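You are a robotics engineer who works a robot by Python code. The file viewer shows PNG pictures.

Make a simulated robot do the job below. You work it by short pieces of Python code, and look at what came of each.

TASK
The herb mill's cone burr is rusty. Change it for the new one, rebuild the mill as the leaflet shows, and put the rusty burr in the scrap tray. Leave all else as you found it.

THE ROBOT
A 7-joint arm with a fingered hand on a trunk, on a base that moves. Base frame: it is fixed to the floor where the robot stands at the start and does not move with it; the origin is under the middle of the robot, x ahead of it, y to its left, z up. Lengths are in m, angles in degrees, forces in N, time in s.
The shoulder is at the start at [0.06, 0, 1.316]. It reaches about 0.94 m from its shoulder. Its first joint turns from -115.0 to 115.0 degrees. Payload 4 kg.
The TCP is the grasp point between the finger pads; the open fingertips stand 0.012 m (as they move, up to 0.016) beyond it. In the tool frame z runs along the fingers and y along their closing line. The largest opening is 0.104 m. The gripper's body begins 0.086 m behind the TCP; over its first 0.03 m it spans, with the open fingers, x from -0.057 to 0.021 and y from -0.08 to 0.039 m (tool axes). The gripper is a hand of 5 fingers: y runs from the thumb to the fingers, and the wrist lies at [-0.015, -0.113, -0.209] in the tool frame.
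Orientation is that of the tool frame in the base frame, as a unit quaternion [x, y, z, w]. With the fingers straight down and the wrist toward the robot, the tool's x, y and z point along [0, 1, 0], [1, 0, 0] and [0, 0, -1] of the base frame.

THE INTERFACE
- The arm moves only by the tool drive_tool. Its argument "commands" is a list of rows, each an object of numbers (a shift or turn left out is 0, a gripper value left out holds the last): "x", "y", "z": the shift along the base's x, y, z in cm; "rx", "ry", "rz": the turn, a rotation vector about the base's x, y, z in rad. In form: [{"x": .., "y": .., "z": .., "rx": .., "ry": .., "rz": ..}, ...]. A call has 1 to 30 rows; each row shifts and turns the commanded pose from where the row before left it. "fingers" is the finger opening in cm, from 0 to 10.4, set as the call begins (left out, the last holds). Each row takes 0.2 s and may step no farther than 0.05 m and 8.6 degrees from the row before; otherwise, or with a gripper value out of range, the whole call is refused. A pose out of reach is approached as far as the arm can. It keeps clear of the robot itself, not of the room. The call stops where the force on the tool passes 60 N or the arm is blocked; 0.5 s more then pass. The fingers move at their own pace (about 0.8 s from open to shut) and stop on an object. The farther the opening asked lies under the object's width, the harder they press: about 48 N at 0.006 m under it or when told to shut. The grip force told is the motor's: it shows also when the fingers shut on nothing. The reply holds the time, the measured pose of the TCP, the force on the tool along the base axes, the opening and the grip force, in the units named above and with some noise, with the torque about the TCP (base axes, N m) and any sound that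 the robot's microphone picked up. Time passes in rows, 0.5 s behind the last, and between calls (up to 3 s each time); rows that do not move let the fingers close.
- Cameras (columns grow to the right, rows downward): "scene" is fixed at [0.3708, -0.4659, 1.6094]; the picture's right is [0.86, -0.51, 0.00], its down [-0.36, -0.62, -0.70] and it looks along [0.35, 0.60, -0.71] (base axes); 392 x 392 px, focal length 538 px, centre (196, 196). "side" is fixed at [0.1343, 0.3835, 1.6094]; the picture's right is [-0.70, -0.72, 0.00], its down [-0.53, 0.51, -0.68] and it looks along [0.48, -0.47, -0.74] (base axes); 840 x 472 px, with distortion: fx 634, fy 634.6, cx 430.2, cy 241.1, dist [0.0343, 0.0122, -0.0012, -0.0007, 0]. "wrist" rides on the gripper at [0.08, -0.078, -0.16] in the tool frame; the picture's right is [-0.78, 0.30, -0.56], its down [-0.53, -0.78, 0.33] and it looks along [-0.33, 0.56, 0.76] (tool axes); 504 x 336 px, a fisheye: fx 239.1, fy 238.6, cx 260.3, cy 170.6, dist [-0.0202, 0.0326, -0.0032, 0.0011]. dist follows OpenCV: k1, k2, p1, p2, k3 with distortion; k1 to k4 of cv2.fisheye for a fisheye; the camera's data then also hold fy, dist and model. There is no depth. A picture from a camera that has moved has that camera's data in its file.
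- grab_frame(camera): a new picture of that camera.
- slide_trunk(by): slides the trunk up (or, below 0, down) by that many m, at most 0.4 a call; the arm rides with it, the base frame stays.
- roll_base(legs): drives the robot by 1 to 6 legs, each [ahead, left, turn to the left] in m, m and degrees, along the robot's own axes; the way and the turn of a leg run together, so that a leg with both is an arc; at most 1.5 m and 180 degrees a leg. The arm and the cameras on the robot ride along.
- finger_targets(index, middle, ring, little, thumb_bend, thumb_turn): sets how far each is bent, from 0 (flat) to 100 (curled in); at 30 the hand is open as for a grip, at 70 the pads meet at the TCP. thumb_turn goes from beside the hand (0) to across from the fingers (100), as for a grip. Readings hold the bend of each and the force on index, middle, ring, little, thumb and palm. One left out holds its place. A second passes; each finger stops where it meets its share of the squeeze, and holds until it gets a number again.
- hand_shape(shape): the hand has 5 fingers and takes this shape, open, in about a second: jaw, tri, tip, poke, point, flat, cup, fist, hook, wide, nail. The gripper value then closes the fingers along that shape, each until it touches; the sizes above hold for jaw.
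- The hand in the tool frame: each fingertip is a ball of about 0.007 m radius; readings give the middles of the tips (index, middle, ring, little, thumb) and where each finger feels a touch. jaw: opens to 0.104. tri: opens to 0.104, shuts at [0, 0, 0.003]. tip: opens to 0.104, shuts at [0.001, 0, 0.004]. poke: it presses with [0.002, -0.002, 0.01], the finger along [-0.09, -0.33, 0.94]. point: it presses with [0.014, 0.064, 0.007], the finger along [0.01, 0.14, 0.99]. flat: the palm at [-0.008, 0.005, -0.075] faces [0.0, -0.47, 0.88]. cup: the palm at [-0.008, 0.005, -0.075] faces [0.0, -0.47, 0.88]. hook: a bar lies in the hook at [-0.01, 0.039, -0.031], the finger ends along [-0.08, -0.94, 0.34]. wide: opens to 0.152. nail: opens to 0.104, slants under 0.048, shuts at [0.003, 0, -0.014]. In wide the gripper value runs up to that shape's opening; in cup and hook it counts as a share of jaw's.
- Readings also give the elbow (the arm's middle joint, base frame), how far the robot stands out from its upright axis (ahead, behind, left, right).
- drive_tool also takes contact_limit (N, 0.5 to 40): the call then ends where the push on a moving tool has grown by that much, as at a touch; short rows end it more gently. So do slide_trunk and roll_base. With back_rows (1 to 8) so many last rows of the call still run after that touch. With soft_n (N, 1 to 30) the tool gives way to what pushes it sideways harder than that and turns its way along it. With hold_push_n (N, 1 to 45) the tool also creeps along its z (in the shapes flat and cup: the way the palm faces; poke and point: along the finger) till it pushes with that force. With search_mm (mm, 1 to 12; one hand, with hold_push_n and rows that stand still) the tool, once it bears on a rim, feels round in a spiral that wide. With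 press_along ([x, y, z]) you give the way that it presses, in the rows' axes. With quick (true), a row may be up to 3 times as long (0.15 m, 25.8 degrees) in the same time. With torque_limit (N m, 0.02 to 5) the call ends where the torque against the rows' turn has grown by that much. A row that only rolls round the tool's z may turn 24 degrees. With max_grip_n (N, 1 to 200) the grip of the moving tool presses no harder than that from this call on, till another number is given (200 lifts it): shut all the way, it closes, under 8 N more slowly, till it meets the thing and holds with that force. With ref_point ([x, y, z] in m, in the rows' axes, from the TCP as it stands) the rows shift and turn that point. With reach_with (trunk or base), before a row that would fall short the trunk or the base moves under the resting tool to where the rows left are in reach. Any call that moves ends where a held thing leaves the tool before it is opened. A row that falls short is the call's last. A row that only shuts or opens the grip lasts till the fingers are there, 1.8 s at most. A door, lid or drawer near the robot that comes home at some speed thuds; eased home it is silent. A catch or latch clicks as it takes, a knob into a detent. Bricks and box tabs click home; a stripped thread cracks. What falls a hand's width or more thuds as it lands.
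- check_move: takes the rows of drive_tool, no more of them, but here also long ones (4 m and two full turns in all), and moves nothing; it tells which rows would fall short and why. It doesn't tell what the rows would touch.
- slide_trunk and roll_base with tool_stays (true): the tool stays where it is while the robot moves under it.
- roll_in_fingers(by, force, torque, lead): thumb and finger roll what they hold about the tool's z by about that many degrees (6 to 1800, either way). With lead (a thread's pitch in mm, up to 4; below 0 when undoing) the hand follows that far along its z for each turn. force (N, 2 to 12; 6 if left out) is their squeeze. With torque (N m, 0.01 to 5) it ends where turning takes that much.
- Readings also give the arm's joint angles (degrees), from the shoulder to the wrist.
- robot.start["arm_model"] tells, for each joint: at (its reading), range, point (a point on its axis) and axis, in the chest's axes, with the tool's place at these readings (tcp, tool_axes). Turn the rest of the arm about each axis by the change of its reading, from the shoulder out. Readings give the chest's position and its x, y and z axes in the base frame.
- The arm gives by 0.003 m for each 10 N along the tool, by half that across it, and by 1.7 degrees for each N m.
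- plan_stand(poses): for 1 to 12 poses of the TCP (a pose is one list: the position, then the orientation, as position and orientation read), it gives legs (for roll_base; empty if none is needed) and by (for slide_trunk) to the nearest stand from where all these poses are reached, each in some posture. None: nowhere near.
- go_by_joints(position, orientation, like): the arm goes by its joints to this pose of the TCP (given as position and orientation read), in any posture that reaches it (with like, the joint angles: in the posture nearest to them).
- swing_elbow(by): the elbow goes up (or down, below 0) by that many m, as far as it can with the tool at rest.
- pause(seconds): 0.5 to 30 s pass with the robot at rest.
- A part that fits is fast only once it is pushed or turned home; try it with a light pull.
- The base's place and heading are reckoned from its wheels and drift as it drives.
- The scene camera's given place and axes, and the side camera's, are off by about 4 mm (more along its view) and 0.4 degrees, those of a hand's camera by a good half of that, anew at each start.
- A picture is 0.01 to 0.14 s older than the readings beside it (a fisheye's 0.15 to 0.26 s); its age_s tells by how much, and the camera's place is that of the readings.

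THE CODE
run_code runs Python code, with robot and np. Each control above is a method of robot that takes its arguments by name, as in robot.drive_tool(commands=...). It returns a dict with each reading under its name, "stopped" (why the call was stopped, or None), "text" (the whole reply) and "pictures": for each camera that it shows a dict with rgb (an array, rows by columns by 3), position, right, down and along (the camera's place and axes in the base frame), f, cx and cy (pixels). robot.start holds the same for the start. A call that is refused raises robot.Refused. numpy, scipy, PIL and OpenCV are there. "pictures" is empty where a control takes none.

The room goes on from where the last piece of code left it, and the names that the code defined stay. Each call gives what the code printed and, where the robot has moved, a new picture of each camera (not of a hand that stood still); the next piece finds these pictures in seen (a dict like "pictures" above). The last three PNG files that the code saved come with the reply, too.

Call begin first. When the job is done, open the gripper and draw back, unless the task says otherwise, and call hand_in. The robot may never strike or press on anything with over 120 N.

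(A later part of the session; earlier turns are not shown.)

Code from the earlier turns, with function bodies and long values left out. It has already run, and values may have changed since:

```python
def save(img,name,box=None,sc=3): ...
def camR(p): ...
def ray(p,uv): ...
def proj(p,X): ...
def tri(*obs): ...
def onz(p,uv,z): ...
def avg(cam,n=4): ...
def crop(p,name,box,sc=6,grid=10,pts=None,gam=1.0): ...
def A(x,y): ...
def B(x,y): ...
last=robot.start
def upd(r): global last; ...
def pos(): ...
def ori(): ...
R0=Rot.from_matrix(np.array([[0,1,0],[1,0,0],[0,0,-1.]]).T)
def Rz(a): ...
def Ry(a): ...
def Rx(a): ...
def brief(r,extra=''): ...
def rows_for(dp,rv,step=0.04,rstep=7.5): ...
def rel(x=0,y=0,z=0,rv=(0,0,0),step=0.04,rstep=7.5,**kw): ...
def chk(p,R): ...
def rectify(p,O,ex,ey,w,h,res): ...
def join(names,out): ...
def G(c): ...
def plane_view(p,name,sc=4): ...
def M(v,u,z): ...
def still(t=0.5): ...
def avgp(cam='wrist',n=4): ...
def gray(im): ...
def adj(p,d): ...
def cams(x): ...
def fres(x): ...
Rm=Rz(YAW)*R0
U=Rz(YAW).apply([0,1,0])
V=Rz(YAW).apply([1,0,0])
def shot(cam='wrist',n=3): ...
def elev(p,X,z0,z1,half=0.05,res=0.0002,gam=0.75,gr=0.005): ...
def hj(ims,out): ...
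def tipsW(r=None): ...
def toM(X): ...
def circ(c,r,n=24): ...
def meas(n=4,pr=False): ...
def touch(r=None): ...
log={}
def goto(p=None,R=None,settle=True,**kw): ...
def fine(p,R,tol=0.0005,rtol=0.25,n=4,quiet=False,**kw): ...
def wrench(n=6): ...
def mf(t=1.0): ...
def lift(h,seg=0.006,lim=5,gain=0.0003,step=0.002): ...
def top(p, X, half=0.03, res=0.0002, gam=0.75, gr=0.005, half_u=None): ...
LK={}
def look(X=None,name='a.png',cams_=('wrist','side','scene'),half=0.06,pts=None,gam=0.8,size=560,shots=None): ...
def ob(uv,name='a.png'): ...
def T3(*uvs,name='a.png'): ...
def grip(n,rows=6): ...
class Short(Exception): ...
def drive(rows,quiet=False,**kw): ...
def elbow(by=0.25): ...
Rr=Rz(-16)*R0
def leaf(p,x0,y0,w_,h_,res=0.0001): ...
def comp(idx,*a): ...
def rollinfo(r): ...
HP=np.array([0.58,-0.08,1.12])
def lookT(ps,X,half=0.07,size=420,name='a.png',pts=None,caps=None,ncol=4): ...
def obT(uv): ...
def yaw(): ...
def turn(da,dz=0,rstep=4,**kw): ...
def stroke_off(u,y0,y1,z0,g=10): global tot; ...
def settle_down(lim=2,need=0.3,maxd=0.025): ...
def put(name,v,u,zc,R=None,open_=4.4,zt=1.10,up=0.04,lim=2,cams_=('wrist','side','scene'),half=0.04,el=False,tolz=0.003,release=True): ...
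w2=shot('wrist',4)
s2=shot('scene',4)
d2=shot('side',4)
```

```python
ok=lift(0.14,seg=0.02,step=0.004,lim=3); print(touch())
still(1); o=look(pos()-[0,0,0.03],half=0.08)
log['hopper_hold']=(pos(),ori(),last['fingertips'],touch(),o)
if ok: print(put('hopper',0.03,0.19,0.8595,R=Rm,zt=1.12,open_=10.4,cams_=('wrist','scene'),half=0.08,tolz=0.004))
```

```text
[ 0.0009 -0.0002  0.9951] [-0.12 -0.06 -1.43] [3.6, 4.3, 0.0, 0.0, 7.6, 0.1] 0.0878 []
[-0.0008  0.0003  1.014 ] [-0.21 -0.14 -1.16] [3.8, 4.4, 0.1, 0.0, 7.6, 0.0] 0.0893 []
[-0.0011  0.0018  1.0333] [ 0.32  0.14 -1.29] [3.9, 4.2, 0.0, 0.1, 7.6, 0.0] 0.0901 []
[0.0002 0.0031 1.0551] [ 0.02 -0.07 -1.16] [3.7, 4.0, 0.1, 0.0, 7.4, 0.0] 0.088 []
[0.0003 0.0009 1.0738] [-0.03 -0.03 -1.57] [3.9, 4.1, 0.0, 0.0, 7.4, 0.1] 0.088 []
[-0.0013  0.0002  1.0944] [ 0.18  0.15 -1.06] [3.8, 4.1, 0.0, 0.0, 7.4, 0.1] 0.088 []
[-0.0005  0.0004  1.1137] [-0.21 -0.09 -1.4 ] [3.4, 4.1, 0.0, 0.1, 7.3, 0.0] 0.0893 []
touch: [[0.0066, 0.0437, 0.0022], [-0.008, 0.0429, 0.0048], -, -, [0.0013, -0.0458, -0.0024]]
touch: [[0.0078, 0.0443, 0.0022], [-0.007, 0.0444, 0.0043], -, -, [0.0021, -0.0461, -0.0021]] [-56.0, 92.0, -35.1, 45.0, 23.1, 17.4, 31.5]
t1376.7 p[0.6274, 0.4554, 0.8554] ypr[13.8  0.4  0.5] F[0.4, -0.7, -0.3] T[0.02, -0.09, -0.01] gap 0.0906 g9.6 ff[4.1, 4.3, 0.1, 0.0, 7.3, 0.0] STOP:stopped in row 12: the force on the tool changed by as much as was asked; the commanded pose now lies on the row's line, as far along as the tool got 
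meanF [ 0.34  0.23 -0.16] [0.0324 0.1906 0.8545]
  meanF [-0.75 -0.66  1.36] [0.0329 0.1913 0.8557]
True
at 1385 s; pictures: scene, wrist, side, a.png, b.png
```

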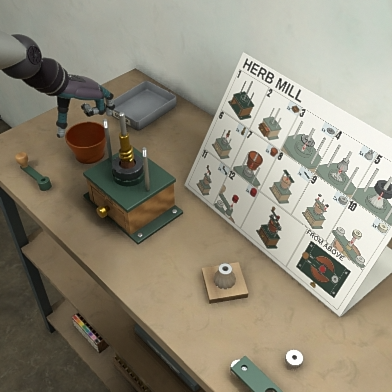

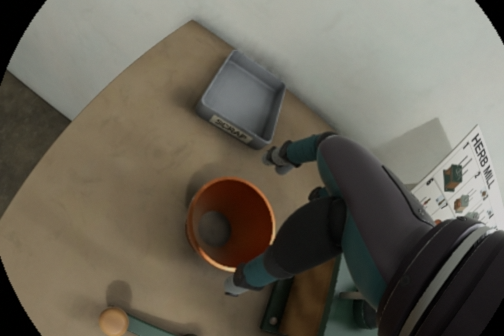

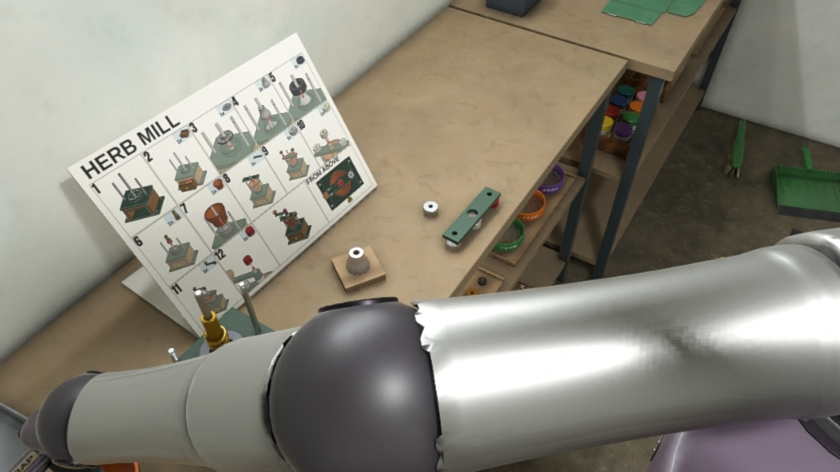

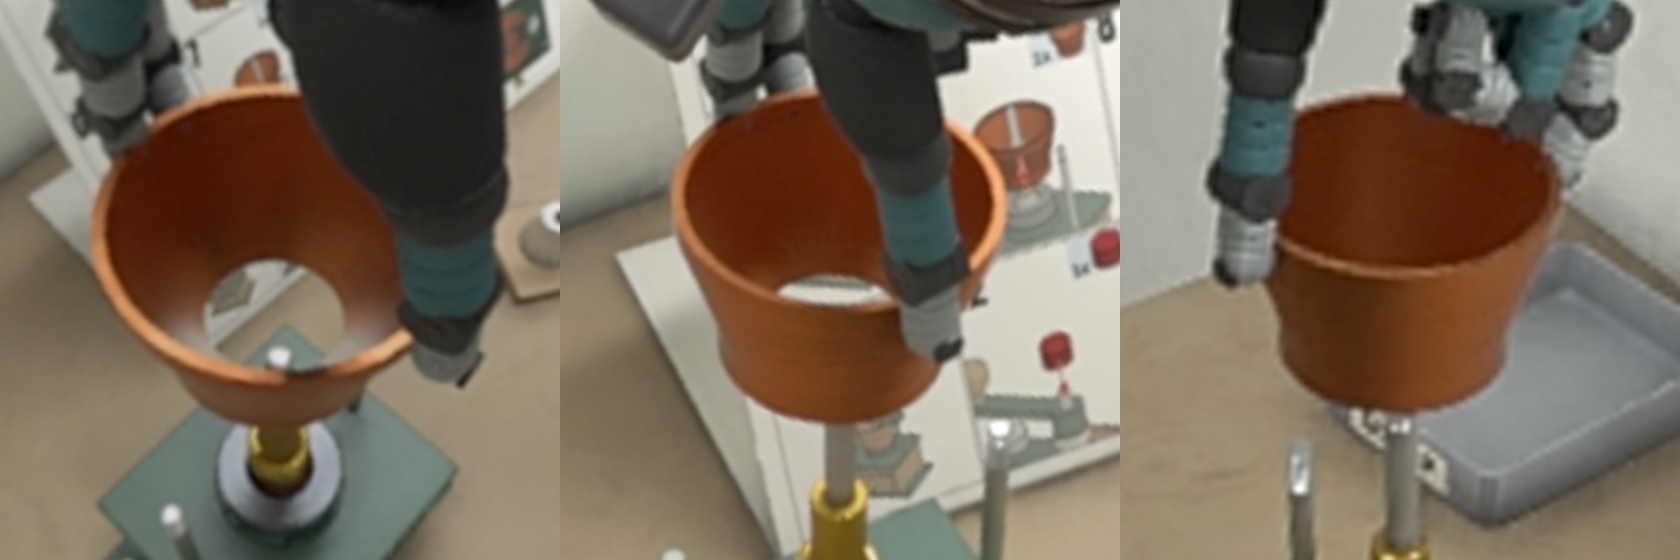

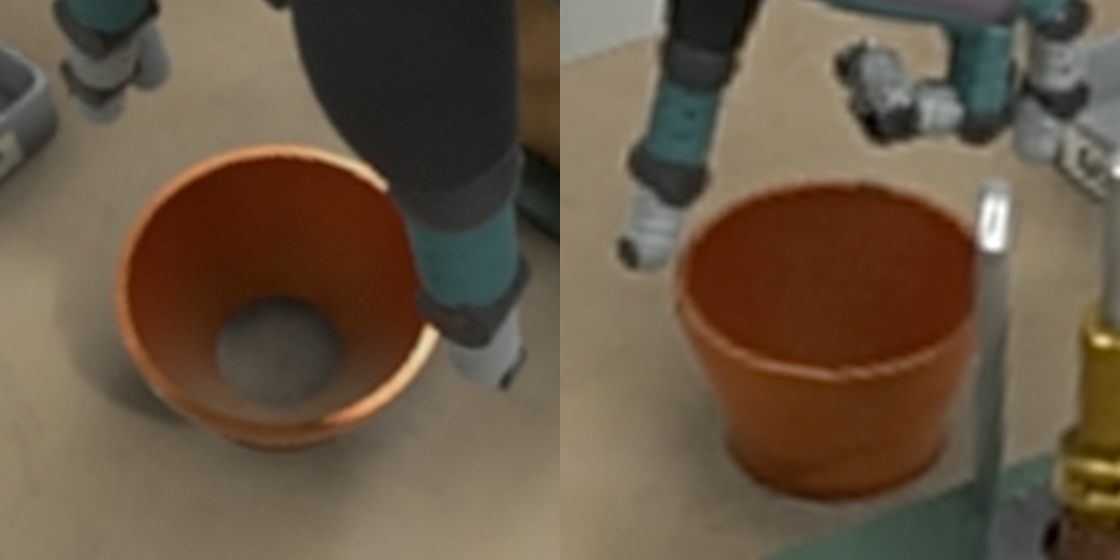

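```python
goto(M(0.0,0.19,1.09),Rm,quiet=True,fingers=4)
goto(M(-0.02,-0.15,1.09),Rm,quiet=True); print(last['joint angles'])
goto(M(0.0,-0.16,0.92),Rz(30)*Ry(-15)*R0,step=0.02,quiet=True); still(1.5); print(last['joint angles'])
w2=shot('wrist',4); d2=shot('side',4)
goto(M(-0.05,-0.2,1.0),Rm,quiet=True)
goto(M(-0.12,-0.35,1.05),Rr,quiet=True); still(1)
s2=shot('scene',6); d2=shot('side',6)
hj([elev(p,M(0,0,0),0.85,1.0,0.045,0.00016) for p in (w2,s2,d2)],'a.png')
for p in (w2,s2,d2): d=M(0,0,0.91)-p['position']; print(np.degrees(np.arctan2(-d[2],np.hypot(*d[:2]))))
```

```text
[-4.6, 44.2, 4.8, 93.6, 8.8, 4.7, -16.0]
[25.1, 80.5, 36.6, 85.3, -23.6, -17.6, -34.5]
39.652849641015635
42.06646549745153
53.26804948687425
at 1406 s; pictures: scene, wrist, side, a.png
```

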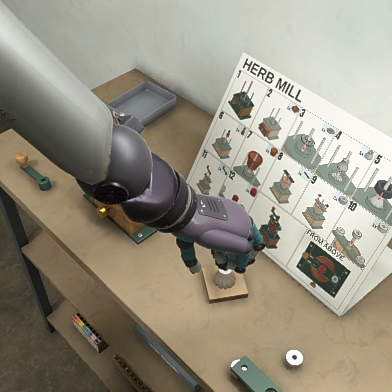

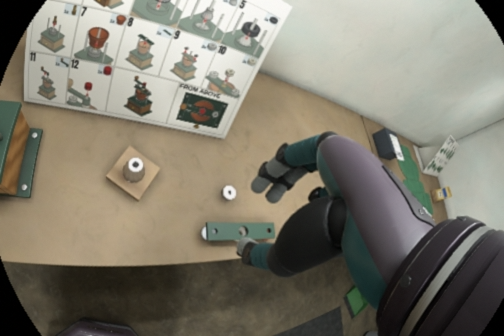

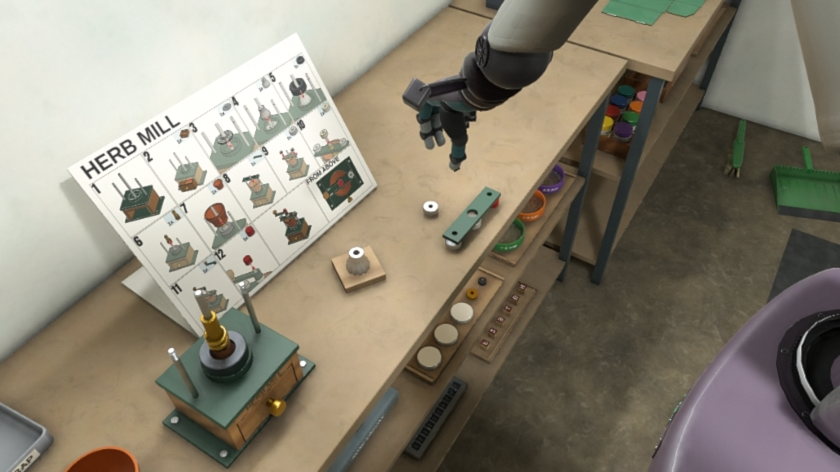

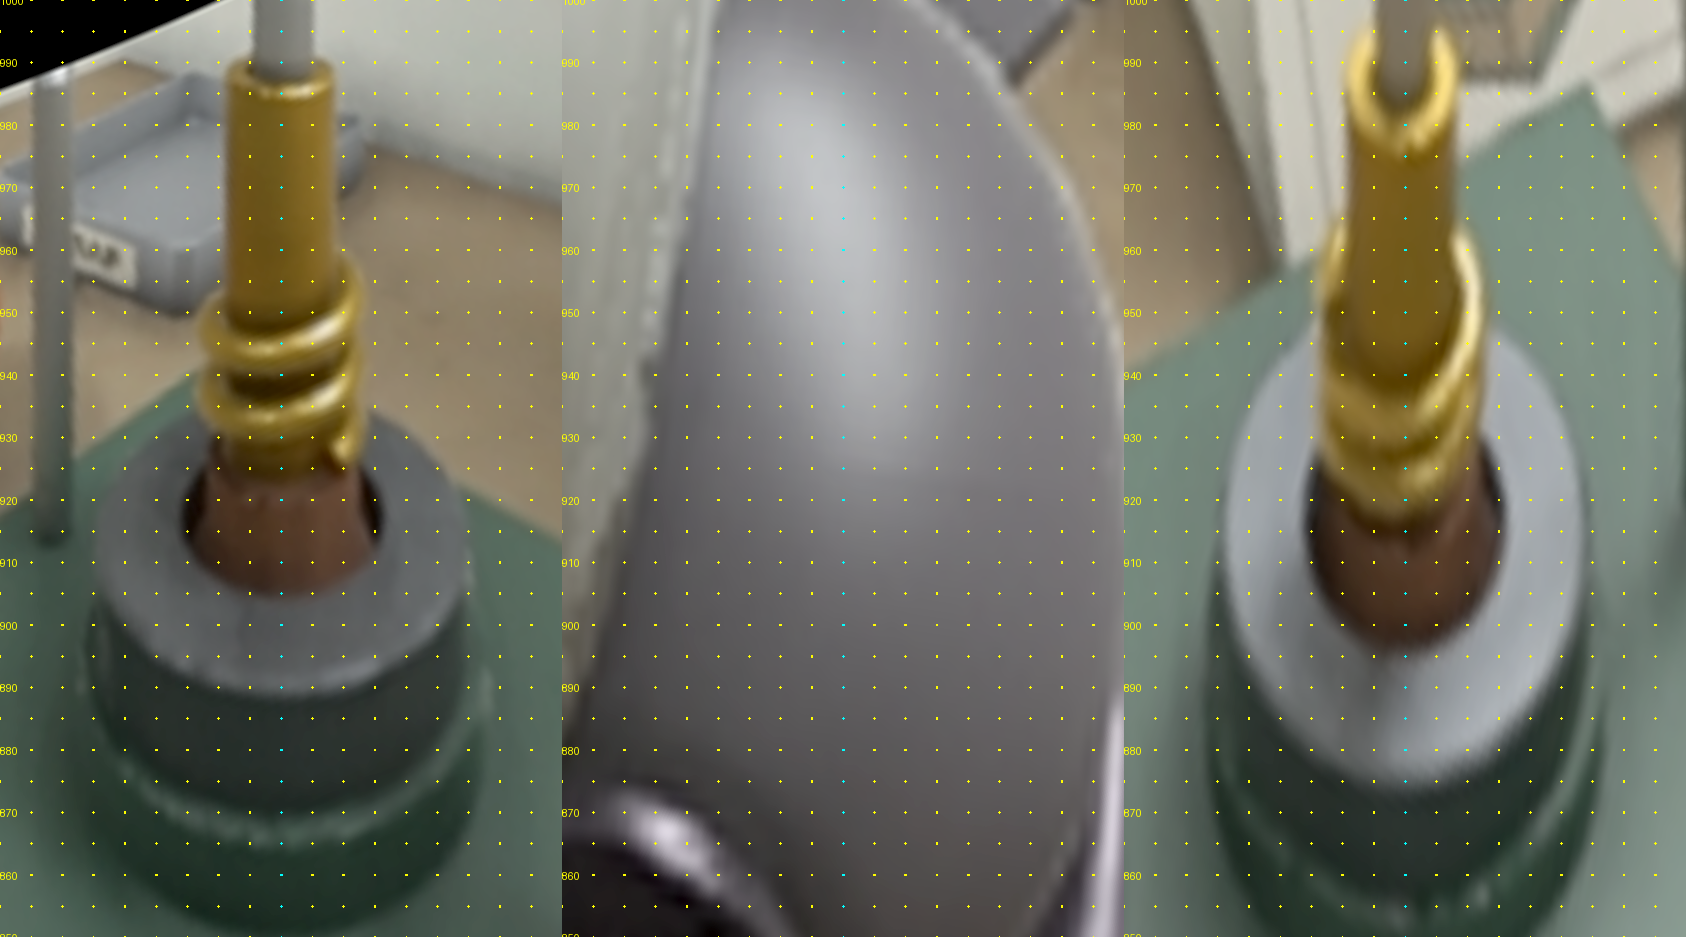

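```python
goto(M(-0.05,-0.15,1.08),Rm,quiet=True,fingers=3.4)
goto(M(-0.001,0,1.06),Rm,quiet=True)
fine(M(-0.001,0,1.0),Rm,n=3,contact_limit=2)
goto(M(-0.001,0,0.974),Rm,step=0.004,contact_limit=2)
fine(M(-0.001,0,0.974),Rm,n=4,contact_limit=2)
grip(8)
log['screw_pick']=(pos(),ori(),last['fingertips'],touch())
ok=lift(0.008,seg=0.003,step=0.001); print(touch())
o=look(M(0,0,0.95),half=0.06)
```

```text
fine M [-0.0017 -0.0003  0.9998] err [-0.6 -0.5 -0.2] ang 0.24 it2 F[0.8, 0.9, -0.6]
t1426.2 p[0.6402, 0.2623, 0.9744] ypr[14.1  0.2 -0.1] F[0.5, 0.4, -0.2] T[0.01, -0.03, -0.01] gap 0.0355 g0.1 ff[0.0, 0.1, 0.1, 0.0, 0.0, 0.0]  
fine M [ 0.0005 -0.      0.9759] err [1.4 0.3 1.9] ang 0.24 it3 F[0.4, -0.5, 0.2]
t1439.7 p[0.642, 0.2616, 0.9758] ypr[14.1  0.  -0.2] F[1.5, -0.1, 0.1] T[-0.01, -0.04, -0.02] gap 0.0115 g5.7 ff[3.6, 2.1, 0.0, 0.0, 3.9, 0.0]  
touch: [[0.0069, 0.007, 0.004], [-0.0063, 0.0053, 0.0041], -, -, [0.0019, -0.0096, 0.0021]] [[0.0089, 0.0114, 0.0045], [-0.0085, 0.01, 0.0041], [-0.0001, -0.015, 0.0025]] meanF [ 1.16  0.16 -0.31] M [ 0.0007 -0.0003  0.9758]
[-0.0004 -0.0004  0.9776] [ 0.48 -0.85 -1.27] [3.6, 4.7, 0.0, 0.0, 5.8, 0.0] 0.0106 []
[-0.0002 -0.0009  0.9809] [ 0.18 -0.13 -1.06] [4.1, 4.3, 0.0, 0.0, 5.5, 0.0] 0.0113 []
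[-0.0005 -0.0006  0.9831] [ 0.26  0.83 -0.87] [4.4, 4.0, 0.0, 0.1, 5.5, 0.1] 0.0113 []
touch: [[0.0049, 0.0072, 0.0039], [-0.0068, 0.0044, 0.0033], -, -, [0.0009, -0.0084, 0.0021]]
at 1447 s; pictures: scene, wrist, side, a.png
```

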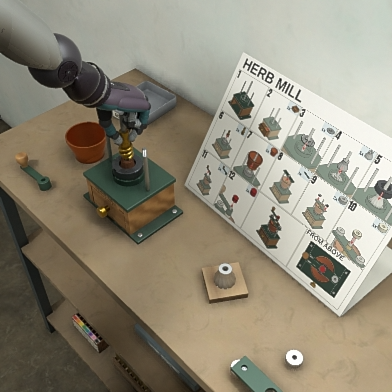

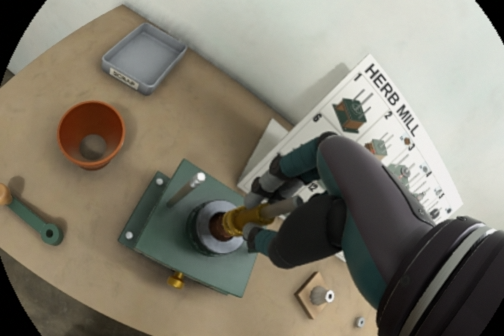

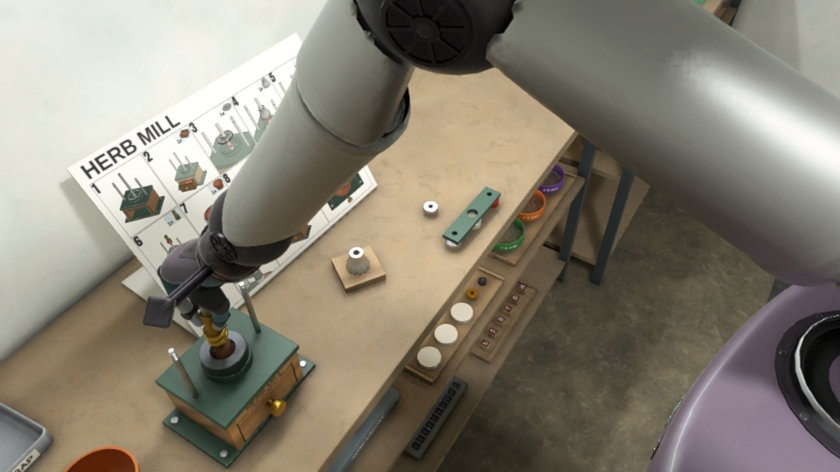

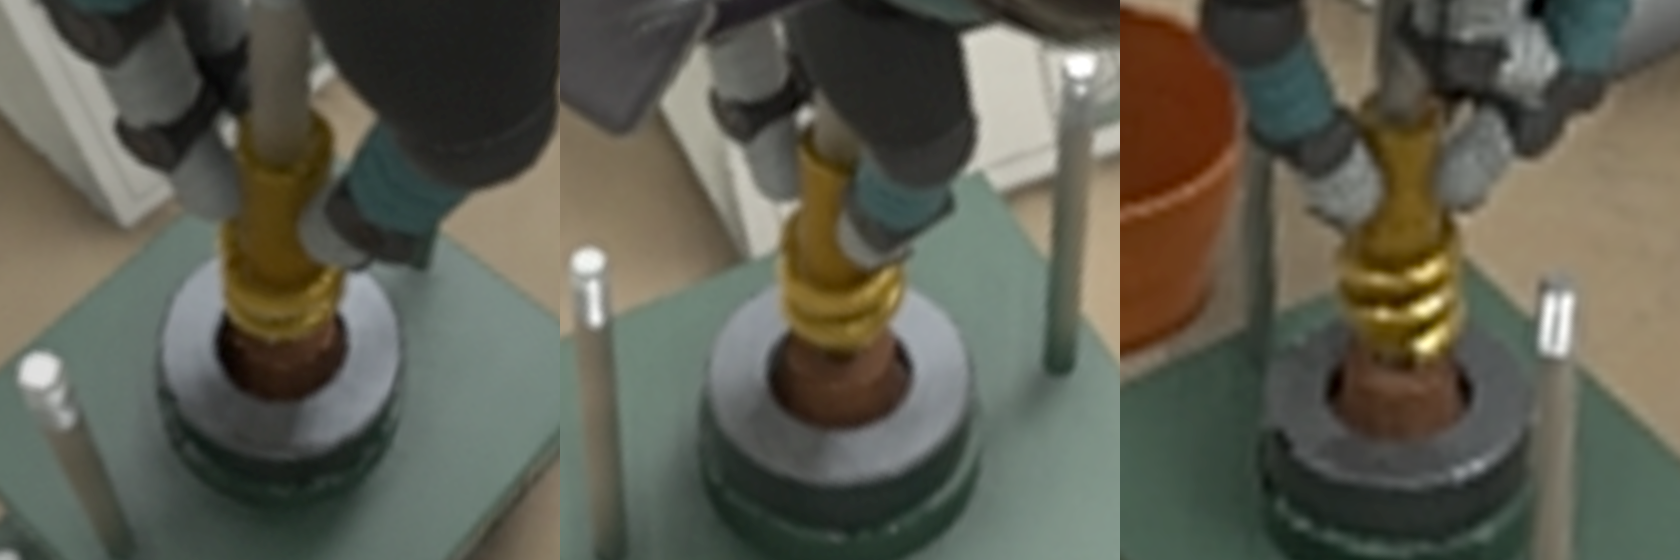

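```python
ok=lift(0.115,seg=0.015,step=0.003,lim=3); print(touch())
still(1); o=look(pos()-[0,0,0.02],half=0.05)
log['screw_hold']=(pos(),ori(),last['fingertips'],touch(),o)
hj([elev(o[c],pos(),pos()[2]-0.075,pos()[2]+0.03,0.03,0.00012) for c in o],'b.png')
for c in o: d=pos()-o[c]['position']; print(c,np.degrees(np.arctan2(d@U,d@V)))
```

```text
[-0.0009 -0.0002  0.9999] [ 0.59  0.64 -1.03] [5.2, 4.1, 0.1, 0.0, 5.7, 0.1] 0.0119 []
[-0.0004  0.0006  1.0157] [ 0.41  0.61 -0.91] [5.6, 3.8, 0.1, 0.0, 5.8, 0.0] 0.0108 []
[-0.0001 -0.0003  1.0297] [ 0.24 -0.02 -0.77] [5.0, 4.0, 0.1, 0.1, 6.1, 0.0] 0.0113 []
[-0.0005 -0.0002  1.0443] [ 0.06 -0.1  -1.2 ] [4.9, 4.0, 0.1, 0.1, 6.0, 0.0] 0.0113 []
[-0.0002  0.0008  1.0587] [-0.19 -0.11 -1.26] [4.3, 4.0, 0.0, 0.0, 6.0, 0.1] 0.0113 []
[-0.     -0.0011  1.0738] [ 0.28  0.18 -0.93] [4.3, 4.2, 0.1, 0.0, 6.0, 0.0] 0.0113 []
[ 0.0001 -0.0001  1.09  ] [ 0.17  0.17 -1.25] [4.3, 4.1, 0.1, 0.1, 6.1, 0.0] 0.0113 []
[-0.0002 -0.001   1.0977] [-0.2  -0.06 -0.97] [4.3, 4.2, 0.1, 0.1, 6.2, 0.0] 0.0113 []
touch: [[0.0056, 0.0077, 0.0044], [-0.0054, 0.006, 0.0028], -, -, [0.0004, -0.0076, 0.0026]]
wrist -47.90727716537517
side -27.58727977081961
scene 55.62103952518524
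at 1469 s; pictures: scene, wrist, side, a.png, b.png
```

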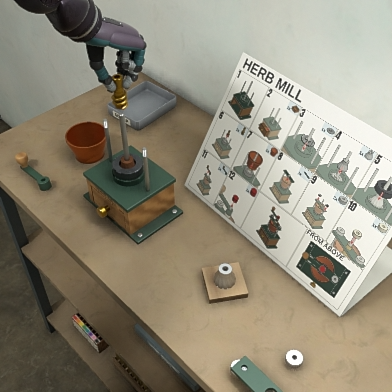

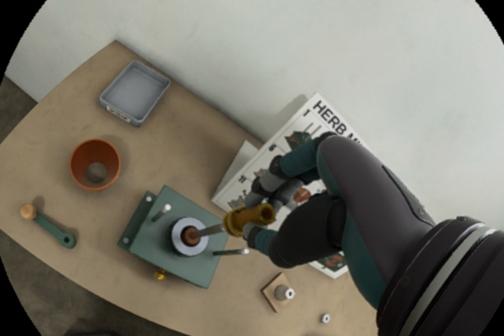

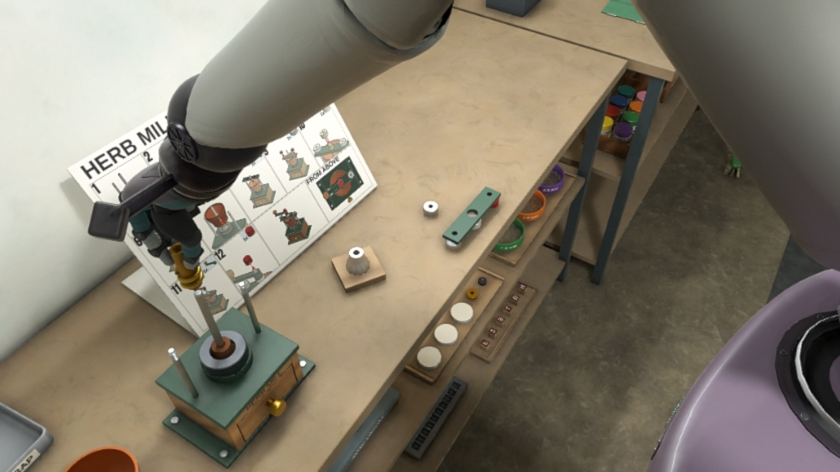

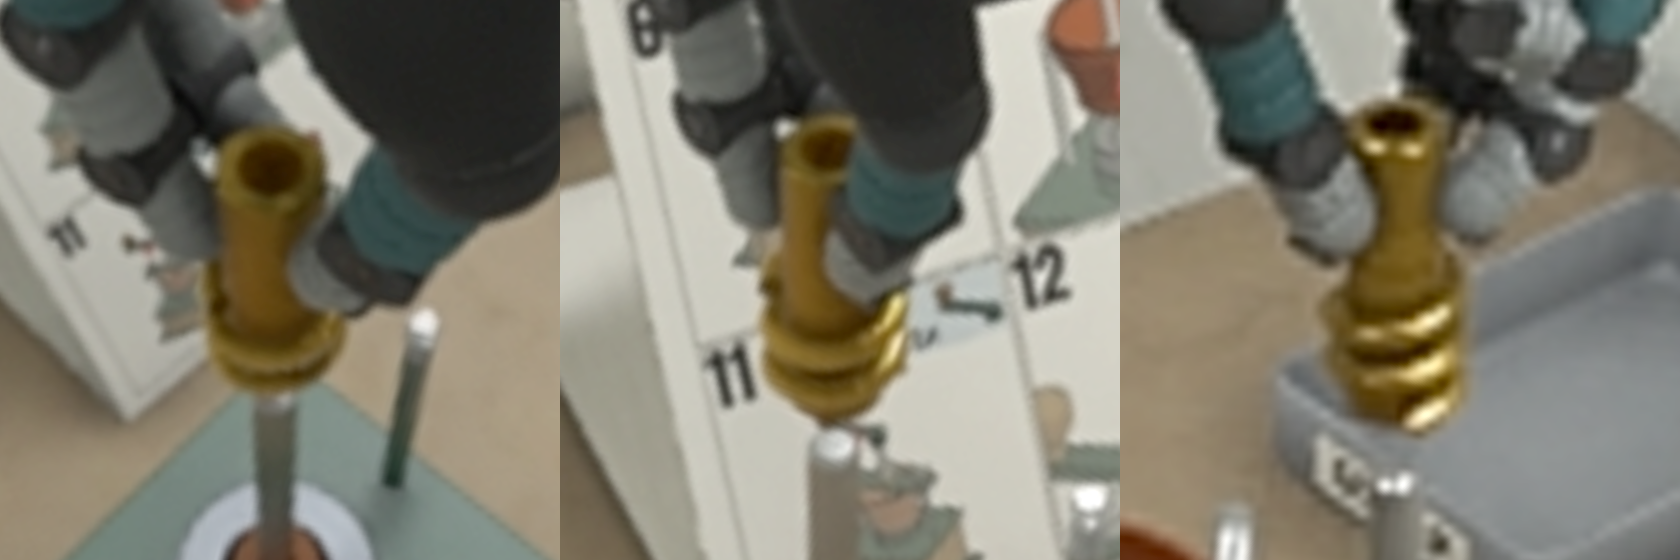

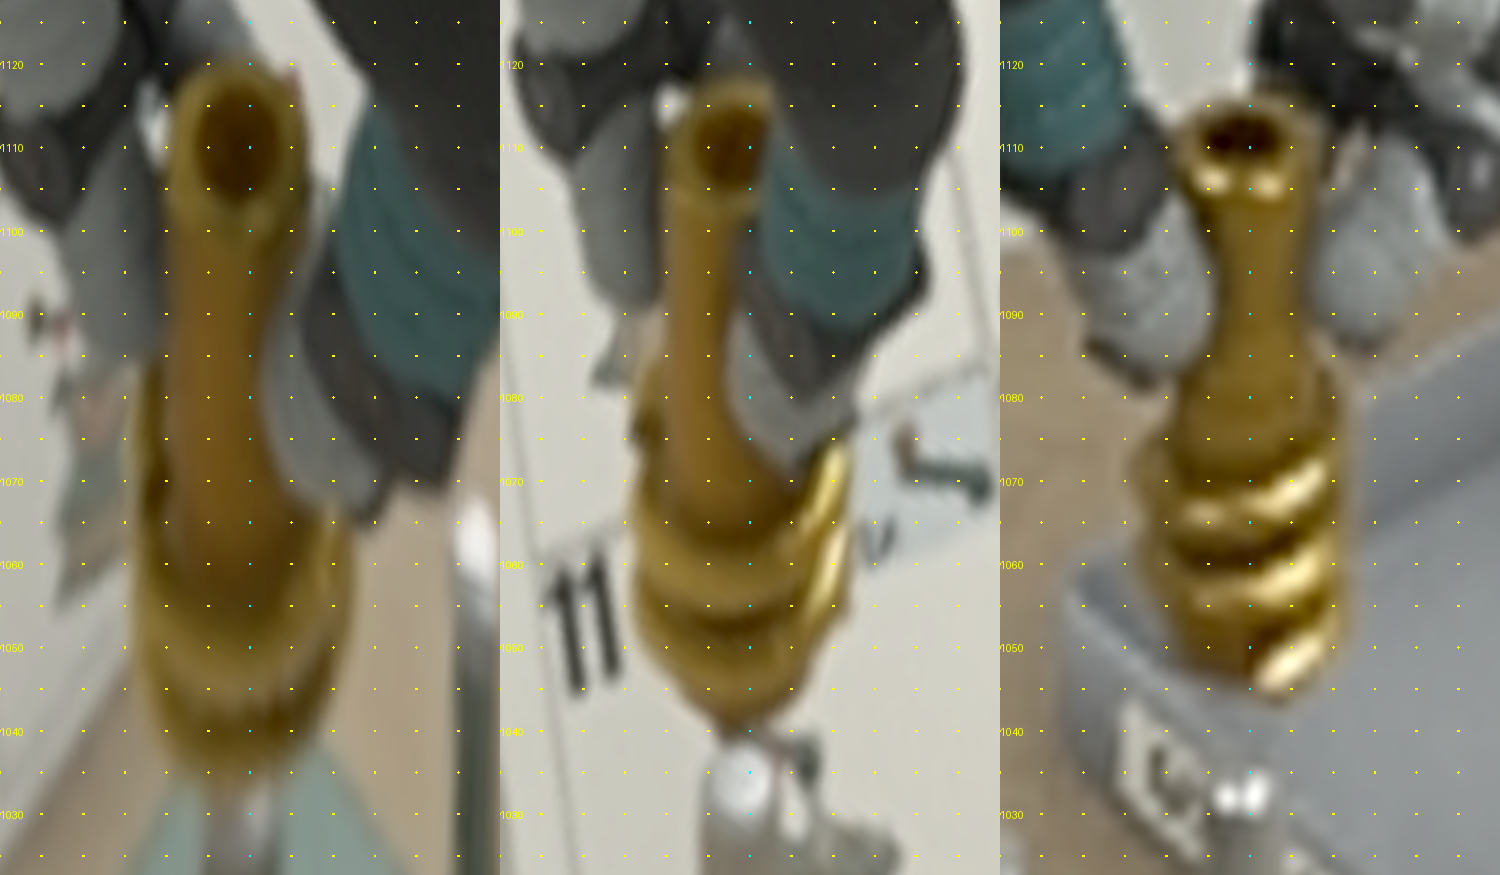

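```python
print(put('screw',0.01,-0.385,0.849,R=Rr,zt=1.115,open_=3.6,half=0.06,tolz=0.004,release=False))
print(wrench(6))
hj([elev(shot(c,2),pos(),pos()[2]-0.075,pos()[2]+0.03,0.03,0.00012) for c in ('wrist','side','scene')],'b.png')
```

```text
touch: [[0.005, 0.0066, 0.0043], [-0.0057, 0.0055, 0.0027], -, -, [-0.0001, -0.0078, 0.0025]] [5.1, 83.5, -8.3, 58.5, 25.2, 1.4, -11.8]
t1484.0 p[0.7418, -0.1074, 0.849] ypr[-16.4   0.3   0. ] F[-0.2, 1.0, 0.2] T[-0.01, 0.03, 0.02] gap 0.0114 g7.8 ff[4.5, 4.3, 0.0, 0.0, 6.4, 0.0] STOP:stopped in row 12: the force on the tool changed by as much as was asked; the commanded pose now lies on the row's line, as far along as the tool got 
meanF [-0.01  0.03 -0.25] [ 0.0086 -0.3828  0.8488]
  meanF [ 0.19  0.1  -0.14] [ 0.0085 -0.3843  0.8496]
  meanF [-0.64  0.26  1.88] [ 0.0089 -0.3845  0.8493]
not released
False
(array([-0.3167, -0.0167,  1.9667]), array([ 0.0017, -0.01  ,  0.015 ]))
at 1493 s; pictures: scene, wrist, side, b.png
```

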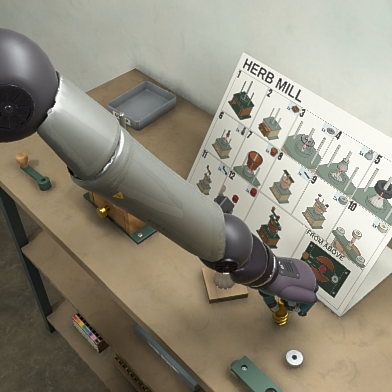

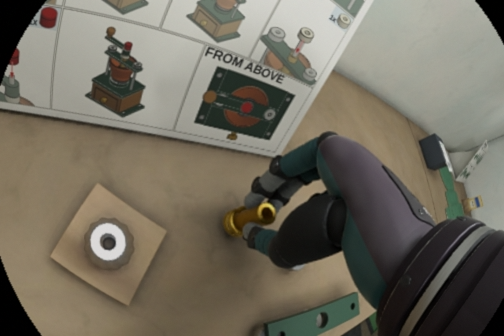

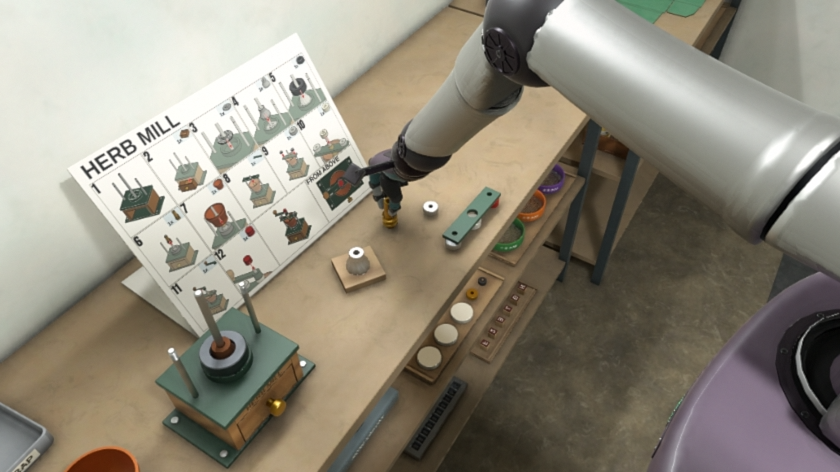

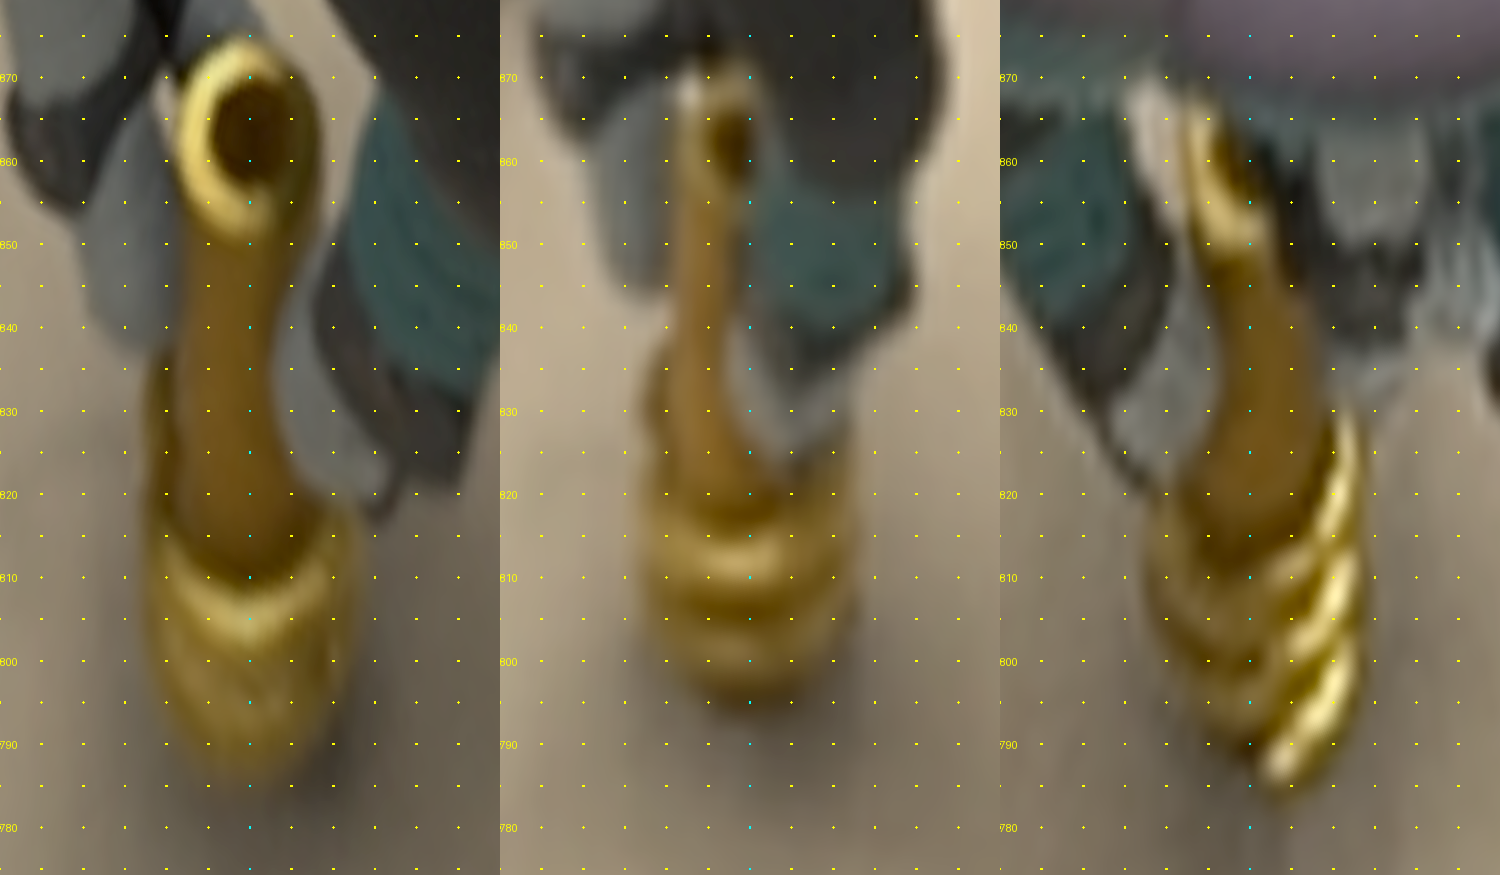

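```python
drive([{}]*5,fingers=0,max_grip_n=3)
drive([{}]*5,fingers=3.6)
rel(z=0.06,step=0.008); still(1)
log['screw_shots']=look(log['screw_put'][0]-[0,0,0.02],half=0.05,name='b.png')
rel(z=0.1,quiet=True)
goto(M(-0.05,-0.2,1.05),Rm,quiet=True)
goto(M(0.0,-0.16,0.92),Rz(30)*Ry(-15)*R0,step=0.02,quiet=True); still(1.5); print(last['joint angles'])
w2=shot('wrist',4)
goto(M(-0.02,-0.16,0.87),Rz(30)*Ry(-30)*R0,step=0.02,quiet=True,contact_limit=3); still(1.5); print(last['joint angles'])
w3=shot('wrist',4); d2=shot('side',4)
hj([elev(p,M(0,0,0),0.85,0.96,0.04,0.00014) for p in (w2,w3,d2)],'a.png')
for p in (w2,w3,d2): d=M(0,0,0.91)-p['position']; print(np.degrees(np.arctan2(-d[2],np.hypot(*d[:2]))),np.linalg.norm(d))
```

```text
t1494.3 p[0.7431, -0.1092, 0.8493] ypr[-16.4   0.2   0.1] F[0.8, 1.5, 1.7] T[-0.02, 0.0, 0.0] gap 0.011 g2.8 ff[2.6, 2.2, 0.0, 0.1, 2.4, 0.0]  
t1496.3 p[0.7424, -0.1089, 0.8474] ypr[-16.4   0.3   0. ] F[0.1, 0.2, -0.5] T[0.02, 0.02, 0.01] gap 0.0362 g0.1 ff[0.1, 0.1, 0.1, 0.0, 0.0, 0.0]  
t1498.5 p[0.7441, -0.1077, 0.9066] ypr[-16.4   0.3   0. ] F[-0.3, 0.5, 0.0] T[0.03, 0.0, 0.01] gap 0.0362 g0.1 ff[0.0, 0.0, 0.0, 0.0, 0.1, 0.1]  
[27.0, 82.6, 39.9, 84.6, -17.0, -16.3, -44.7]
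[43.1, 107.0, 53.0, 82.7, -50.4, -23.4, -45.1]
39.660299155585584 0.2290825758795971
15.189327617744118 0.22941705935350695
53.26804948687424 0.876569682679231
at 1516 s; pictures: scene, wrist, side, b.png, a.png
```

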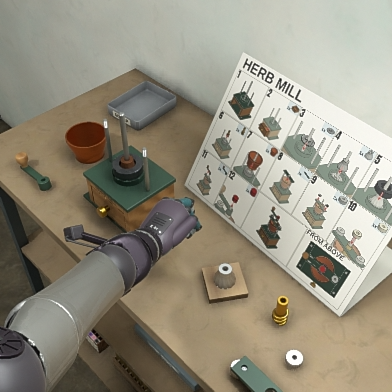

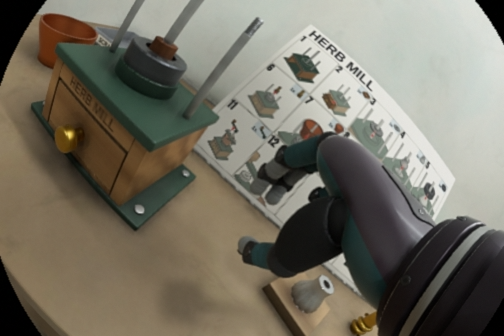

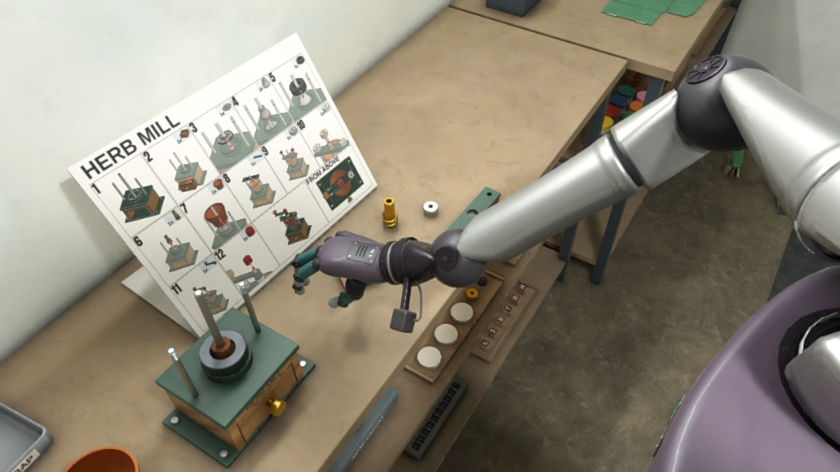

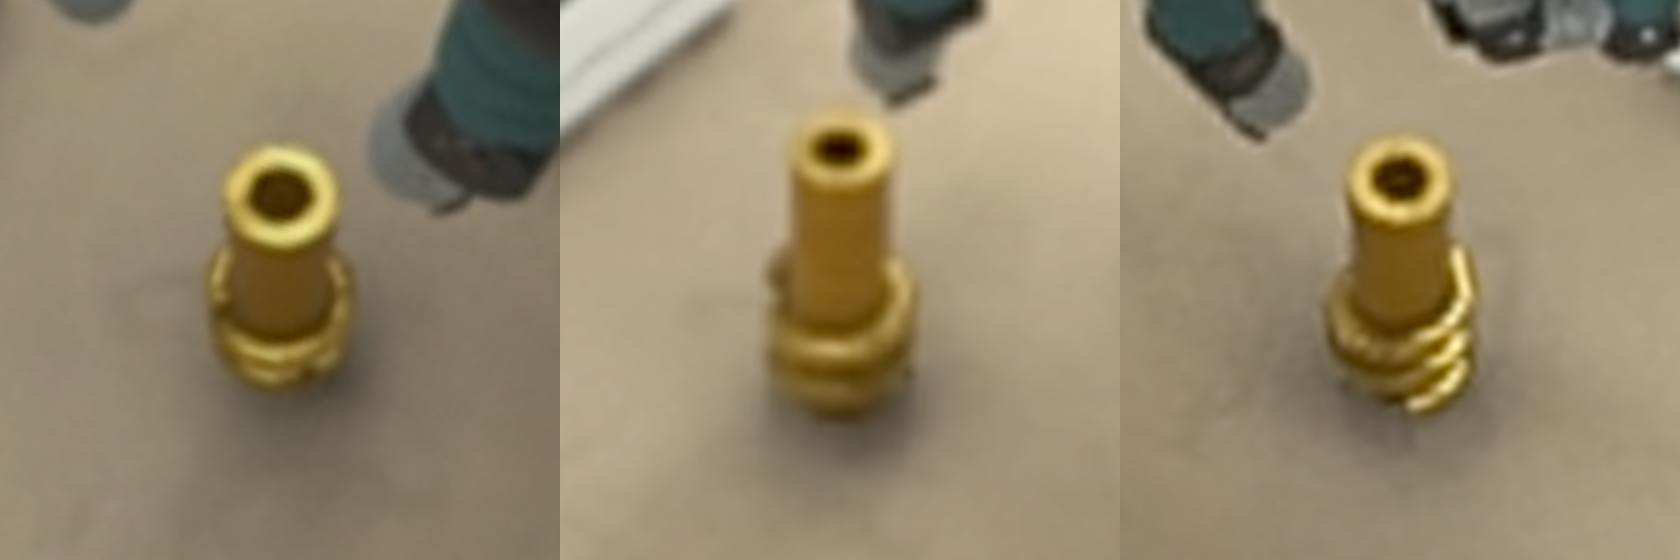

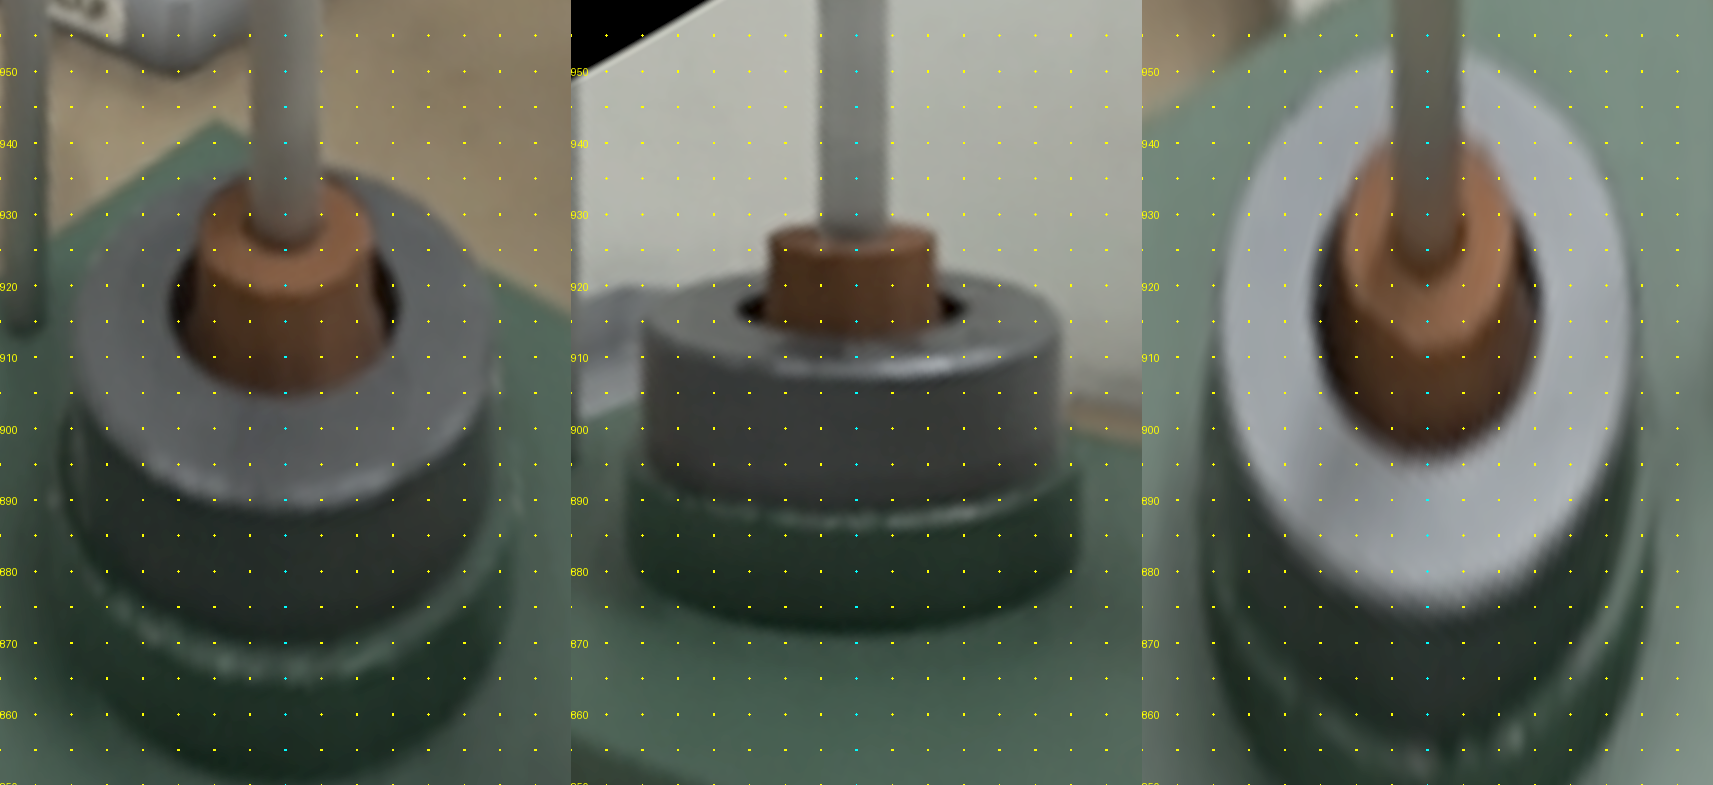

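```python
goto(M(-0.05,-0.2,1.0),Rz(20)*Ry(-10)*R0,quiet=True)
goto(HP,Rr,quiet=True,fingers=6.4); elbow(0.2)
def toolcam(p):
    Rt=ori().as_matrix(); q=dict(p); q['position']=Rt.T@(p['position']-pos())
    for k in ['right','down','along']: q[k]=Rt.T@p[k]
    return q
HS={'tri':[],'tip':[]}; TP={}
for R_,cs in [(Rz(-70)*R0,['scene']),(Rz(-25)*R0,['scene','side']),(Rz(20)*Rx(35)*R0,['side']),(Rz(55)*R0,['side']),(Rz(10)*Rx(-35)*R0,['scene']),(Rz(-60)*Rx(30)*R0,['scene','side'])]:
    try: goto(HP,R_,quiet=True)
    except Short: pass
    for sh in ['tri','tip']:
        upd(robot.hand_shape(shape=sh)); drive([{}]*4,fingers=6.4,quiet=True); still(1); TP[sh]=last['fingertips']
        for c in cs: HS[sh].append(toolcam(shot(c,2)))
    print(last['joint angles'])
LKs={}
for sh in HS:
    lookT(HS[sh],np.array([-0.015,0,-0.055]),half=0.08,pts=[(t,0.007) for t in TP[sh]],name=sh+'.png'); LKs[sh]=LK[sh+'.png']
print(TP)
```

```text
elbow [0.2466, -0.0108, 1.6059] [3.0, 32.1, -8.1, 110.9, 44.8, -0.3, -37.3] None
[-50.6, 70.1, -76.4, 99.3, 48.9, 42.0, 39.5]
[-17.8, 35.4, -30.4, 110.5, 55.8, 4.4, -31.9]
[36.4, 50.1, 10.9, 87.0, 54.1, 54.6, -74.7]
[32.5, 42.3, 14.7, 92.1, 39.5, 44.1, -105.8]
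[13.6, 34.8, 17.0, 115.7, 57.6, -32.6, -91.4]
[40.1, 39.5, 39.0, 120.2, 52.1, -37.2, -7.8]
{'tri': [[0.0081, 0.0391, 0.0035], [-0.0087, 0.0396, 0.0042], [-0.0243, -0.0072, -0.0549], [-0.0365, -0.0081, -0.0619], [-0.0006, -0.0398, 0.0028]], 'tip': [[0.0006, 0.0379, 0.0047], [-0.009, -0.0045, -0.0477], [-0.0243, -0.0072, -0.0549], [-0.0359, -0.0082, -0.062], [0.0004, -0.0405, 0.0036]]}
at 1593 s; pictures: scene, wrist, side, tri.png, tip.png
```

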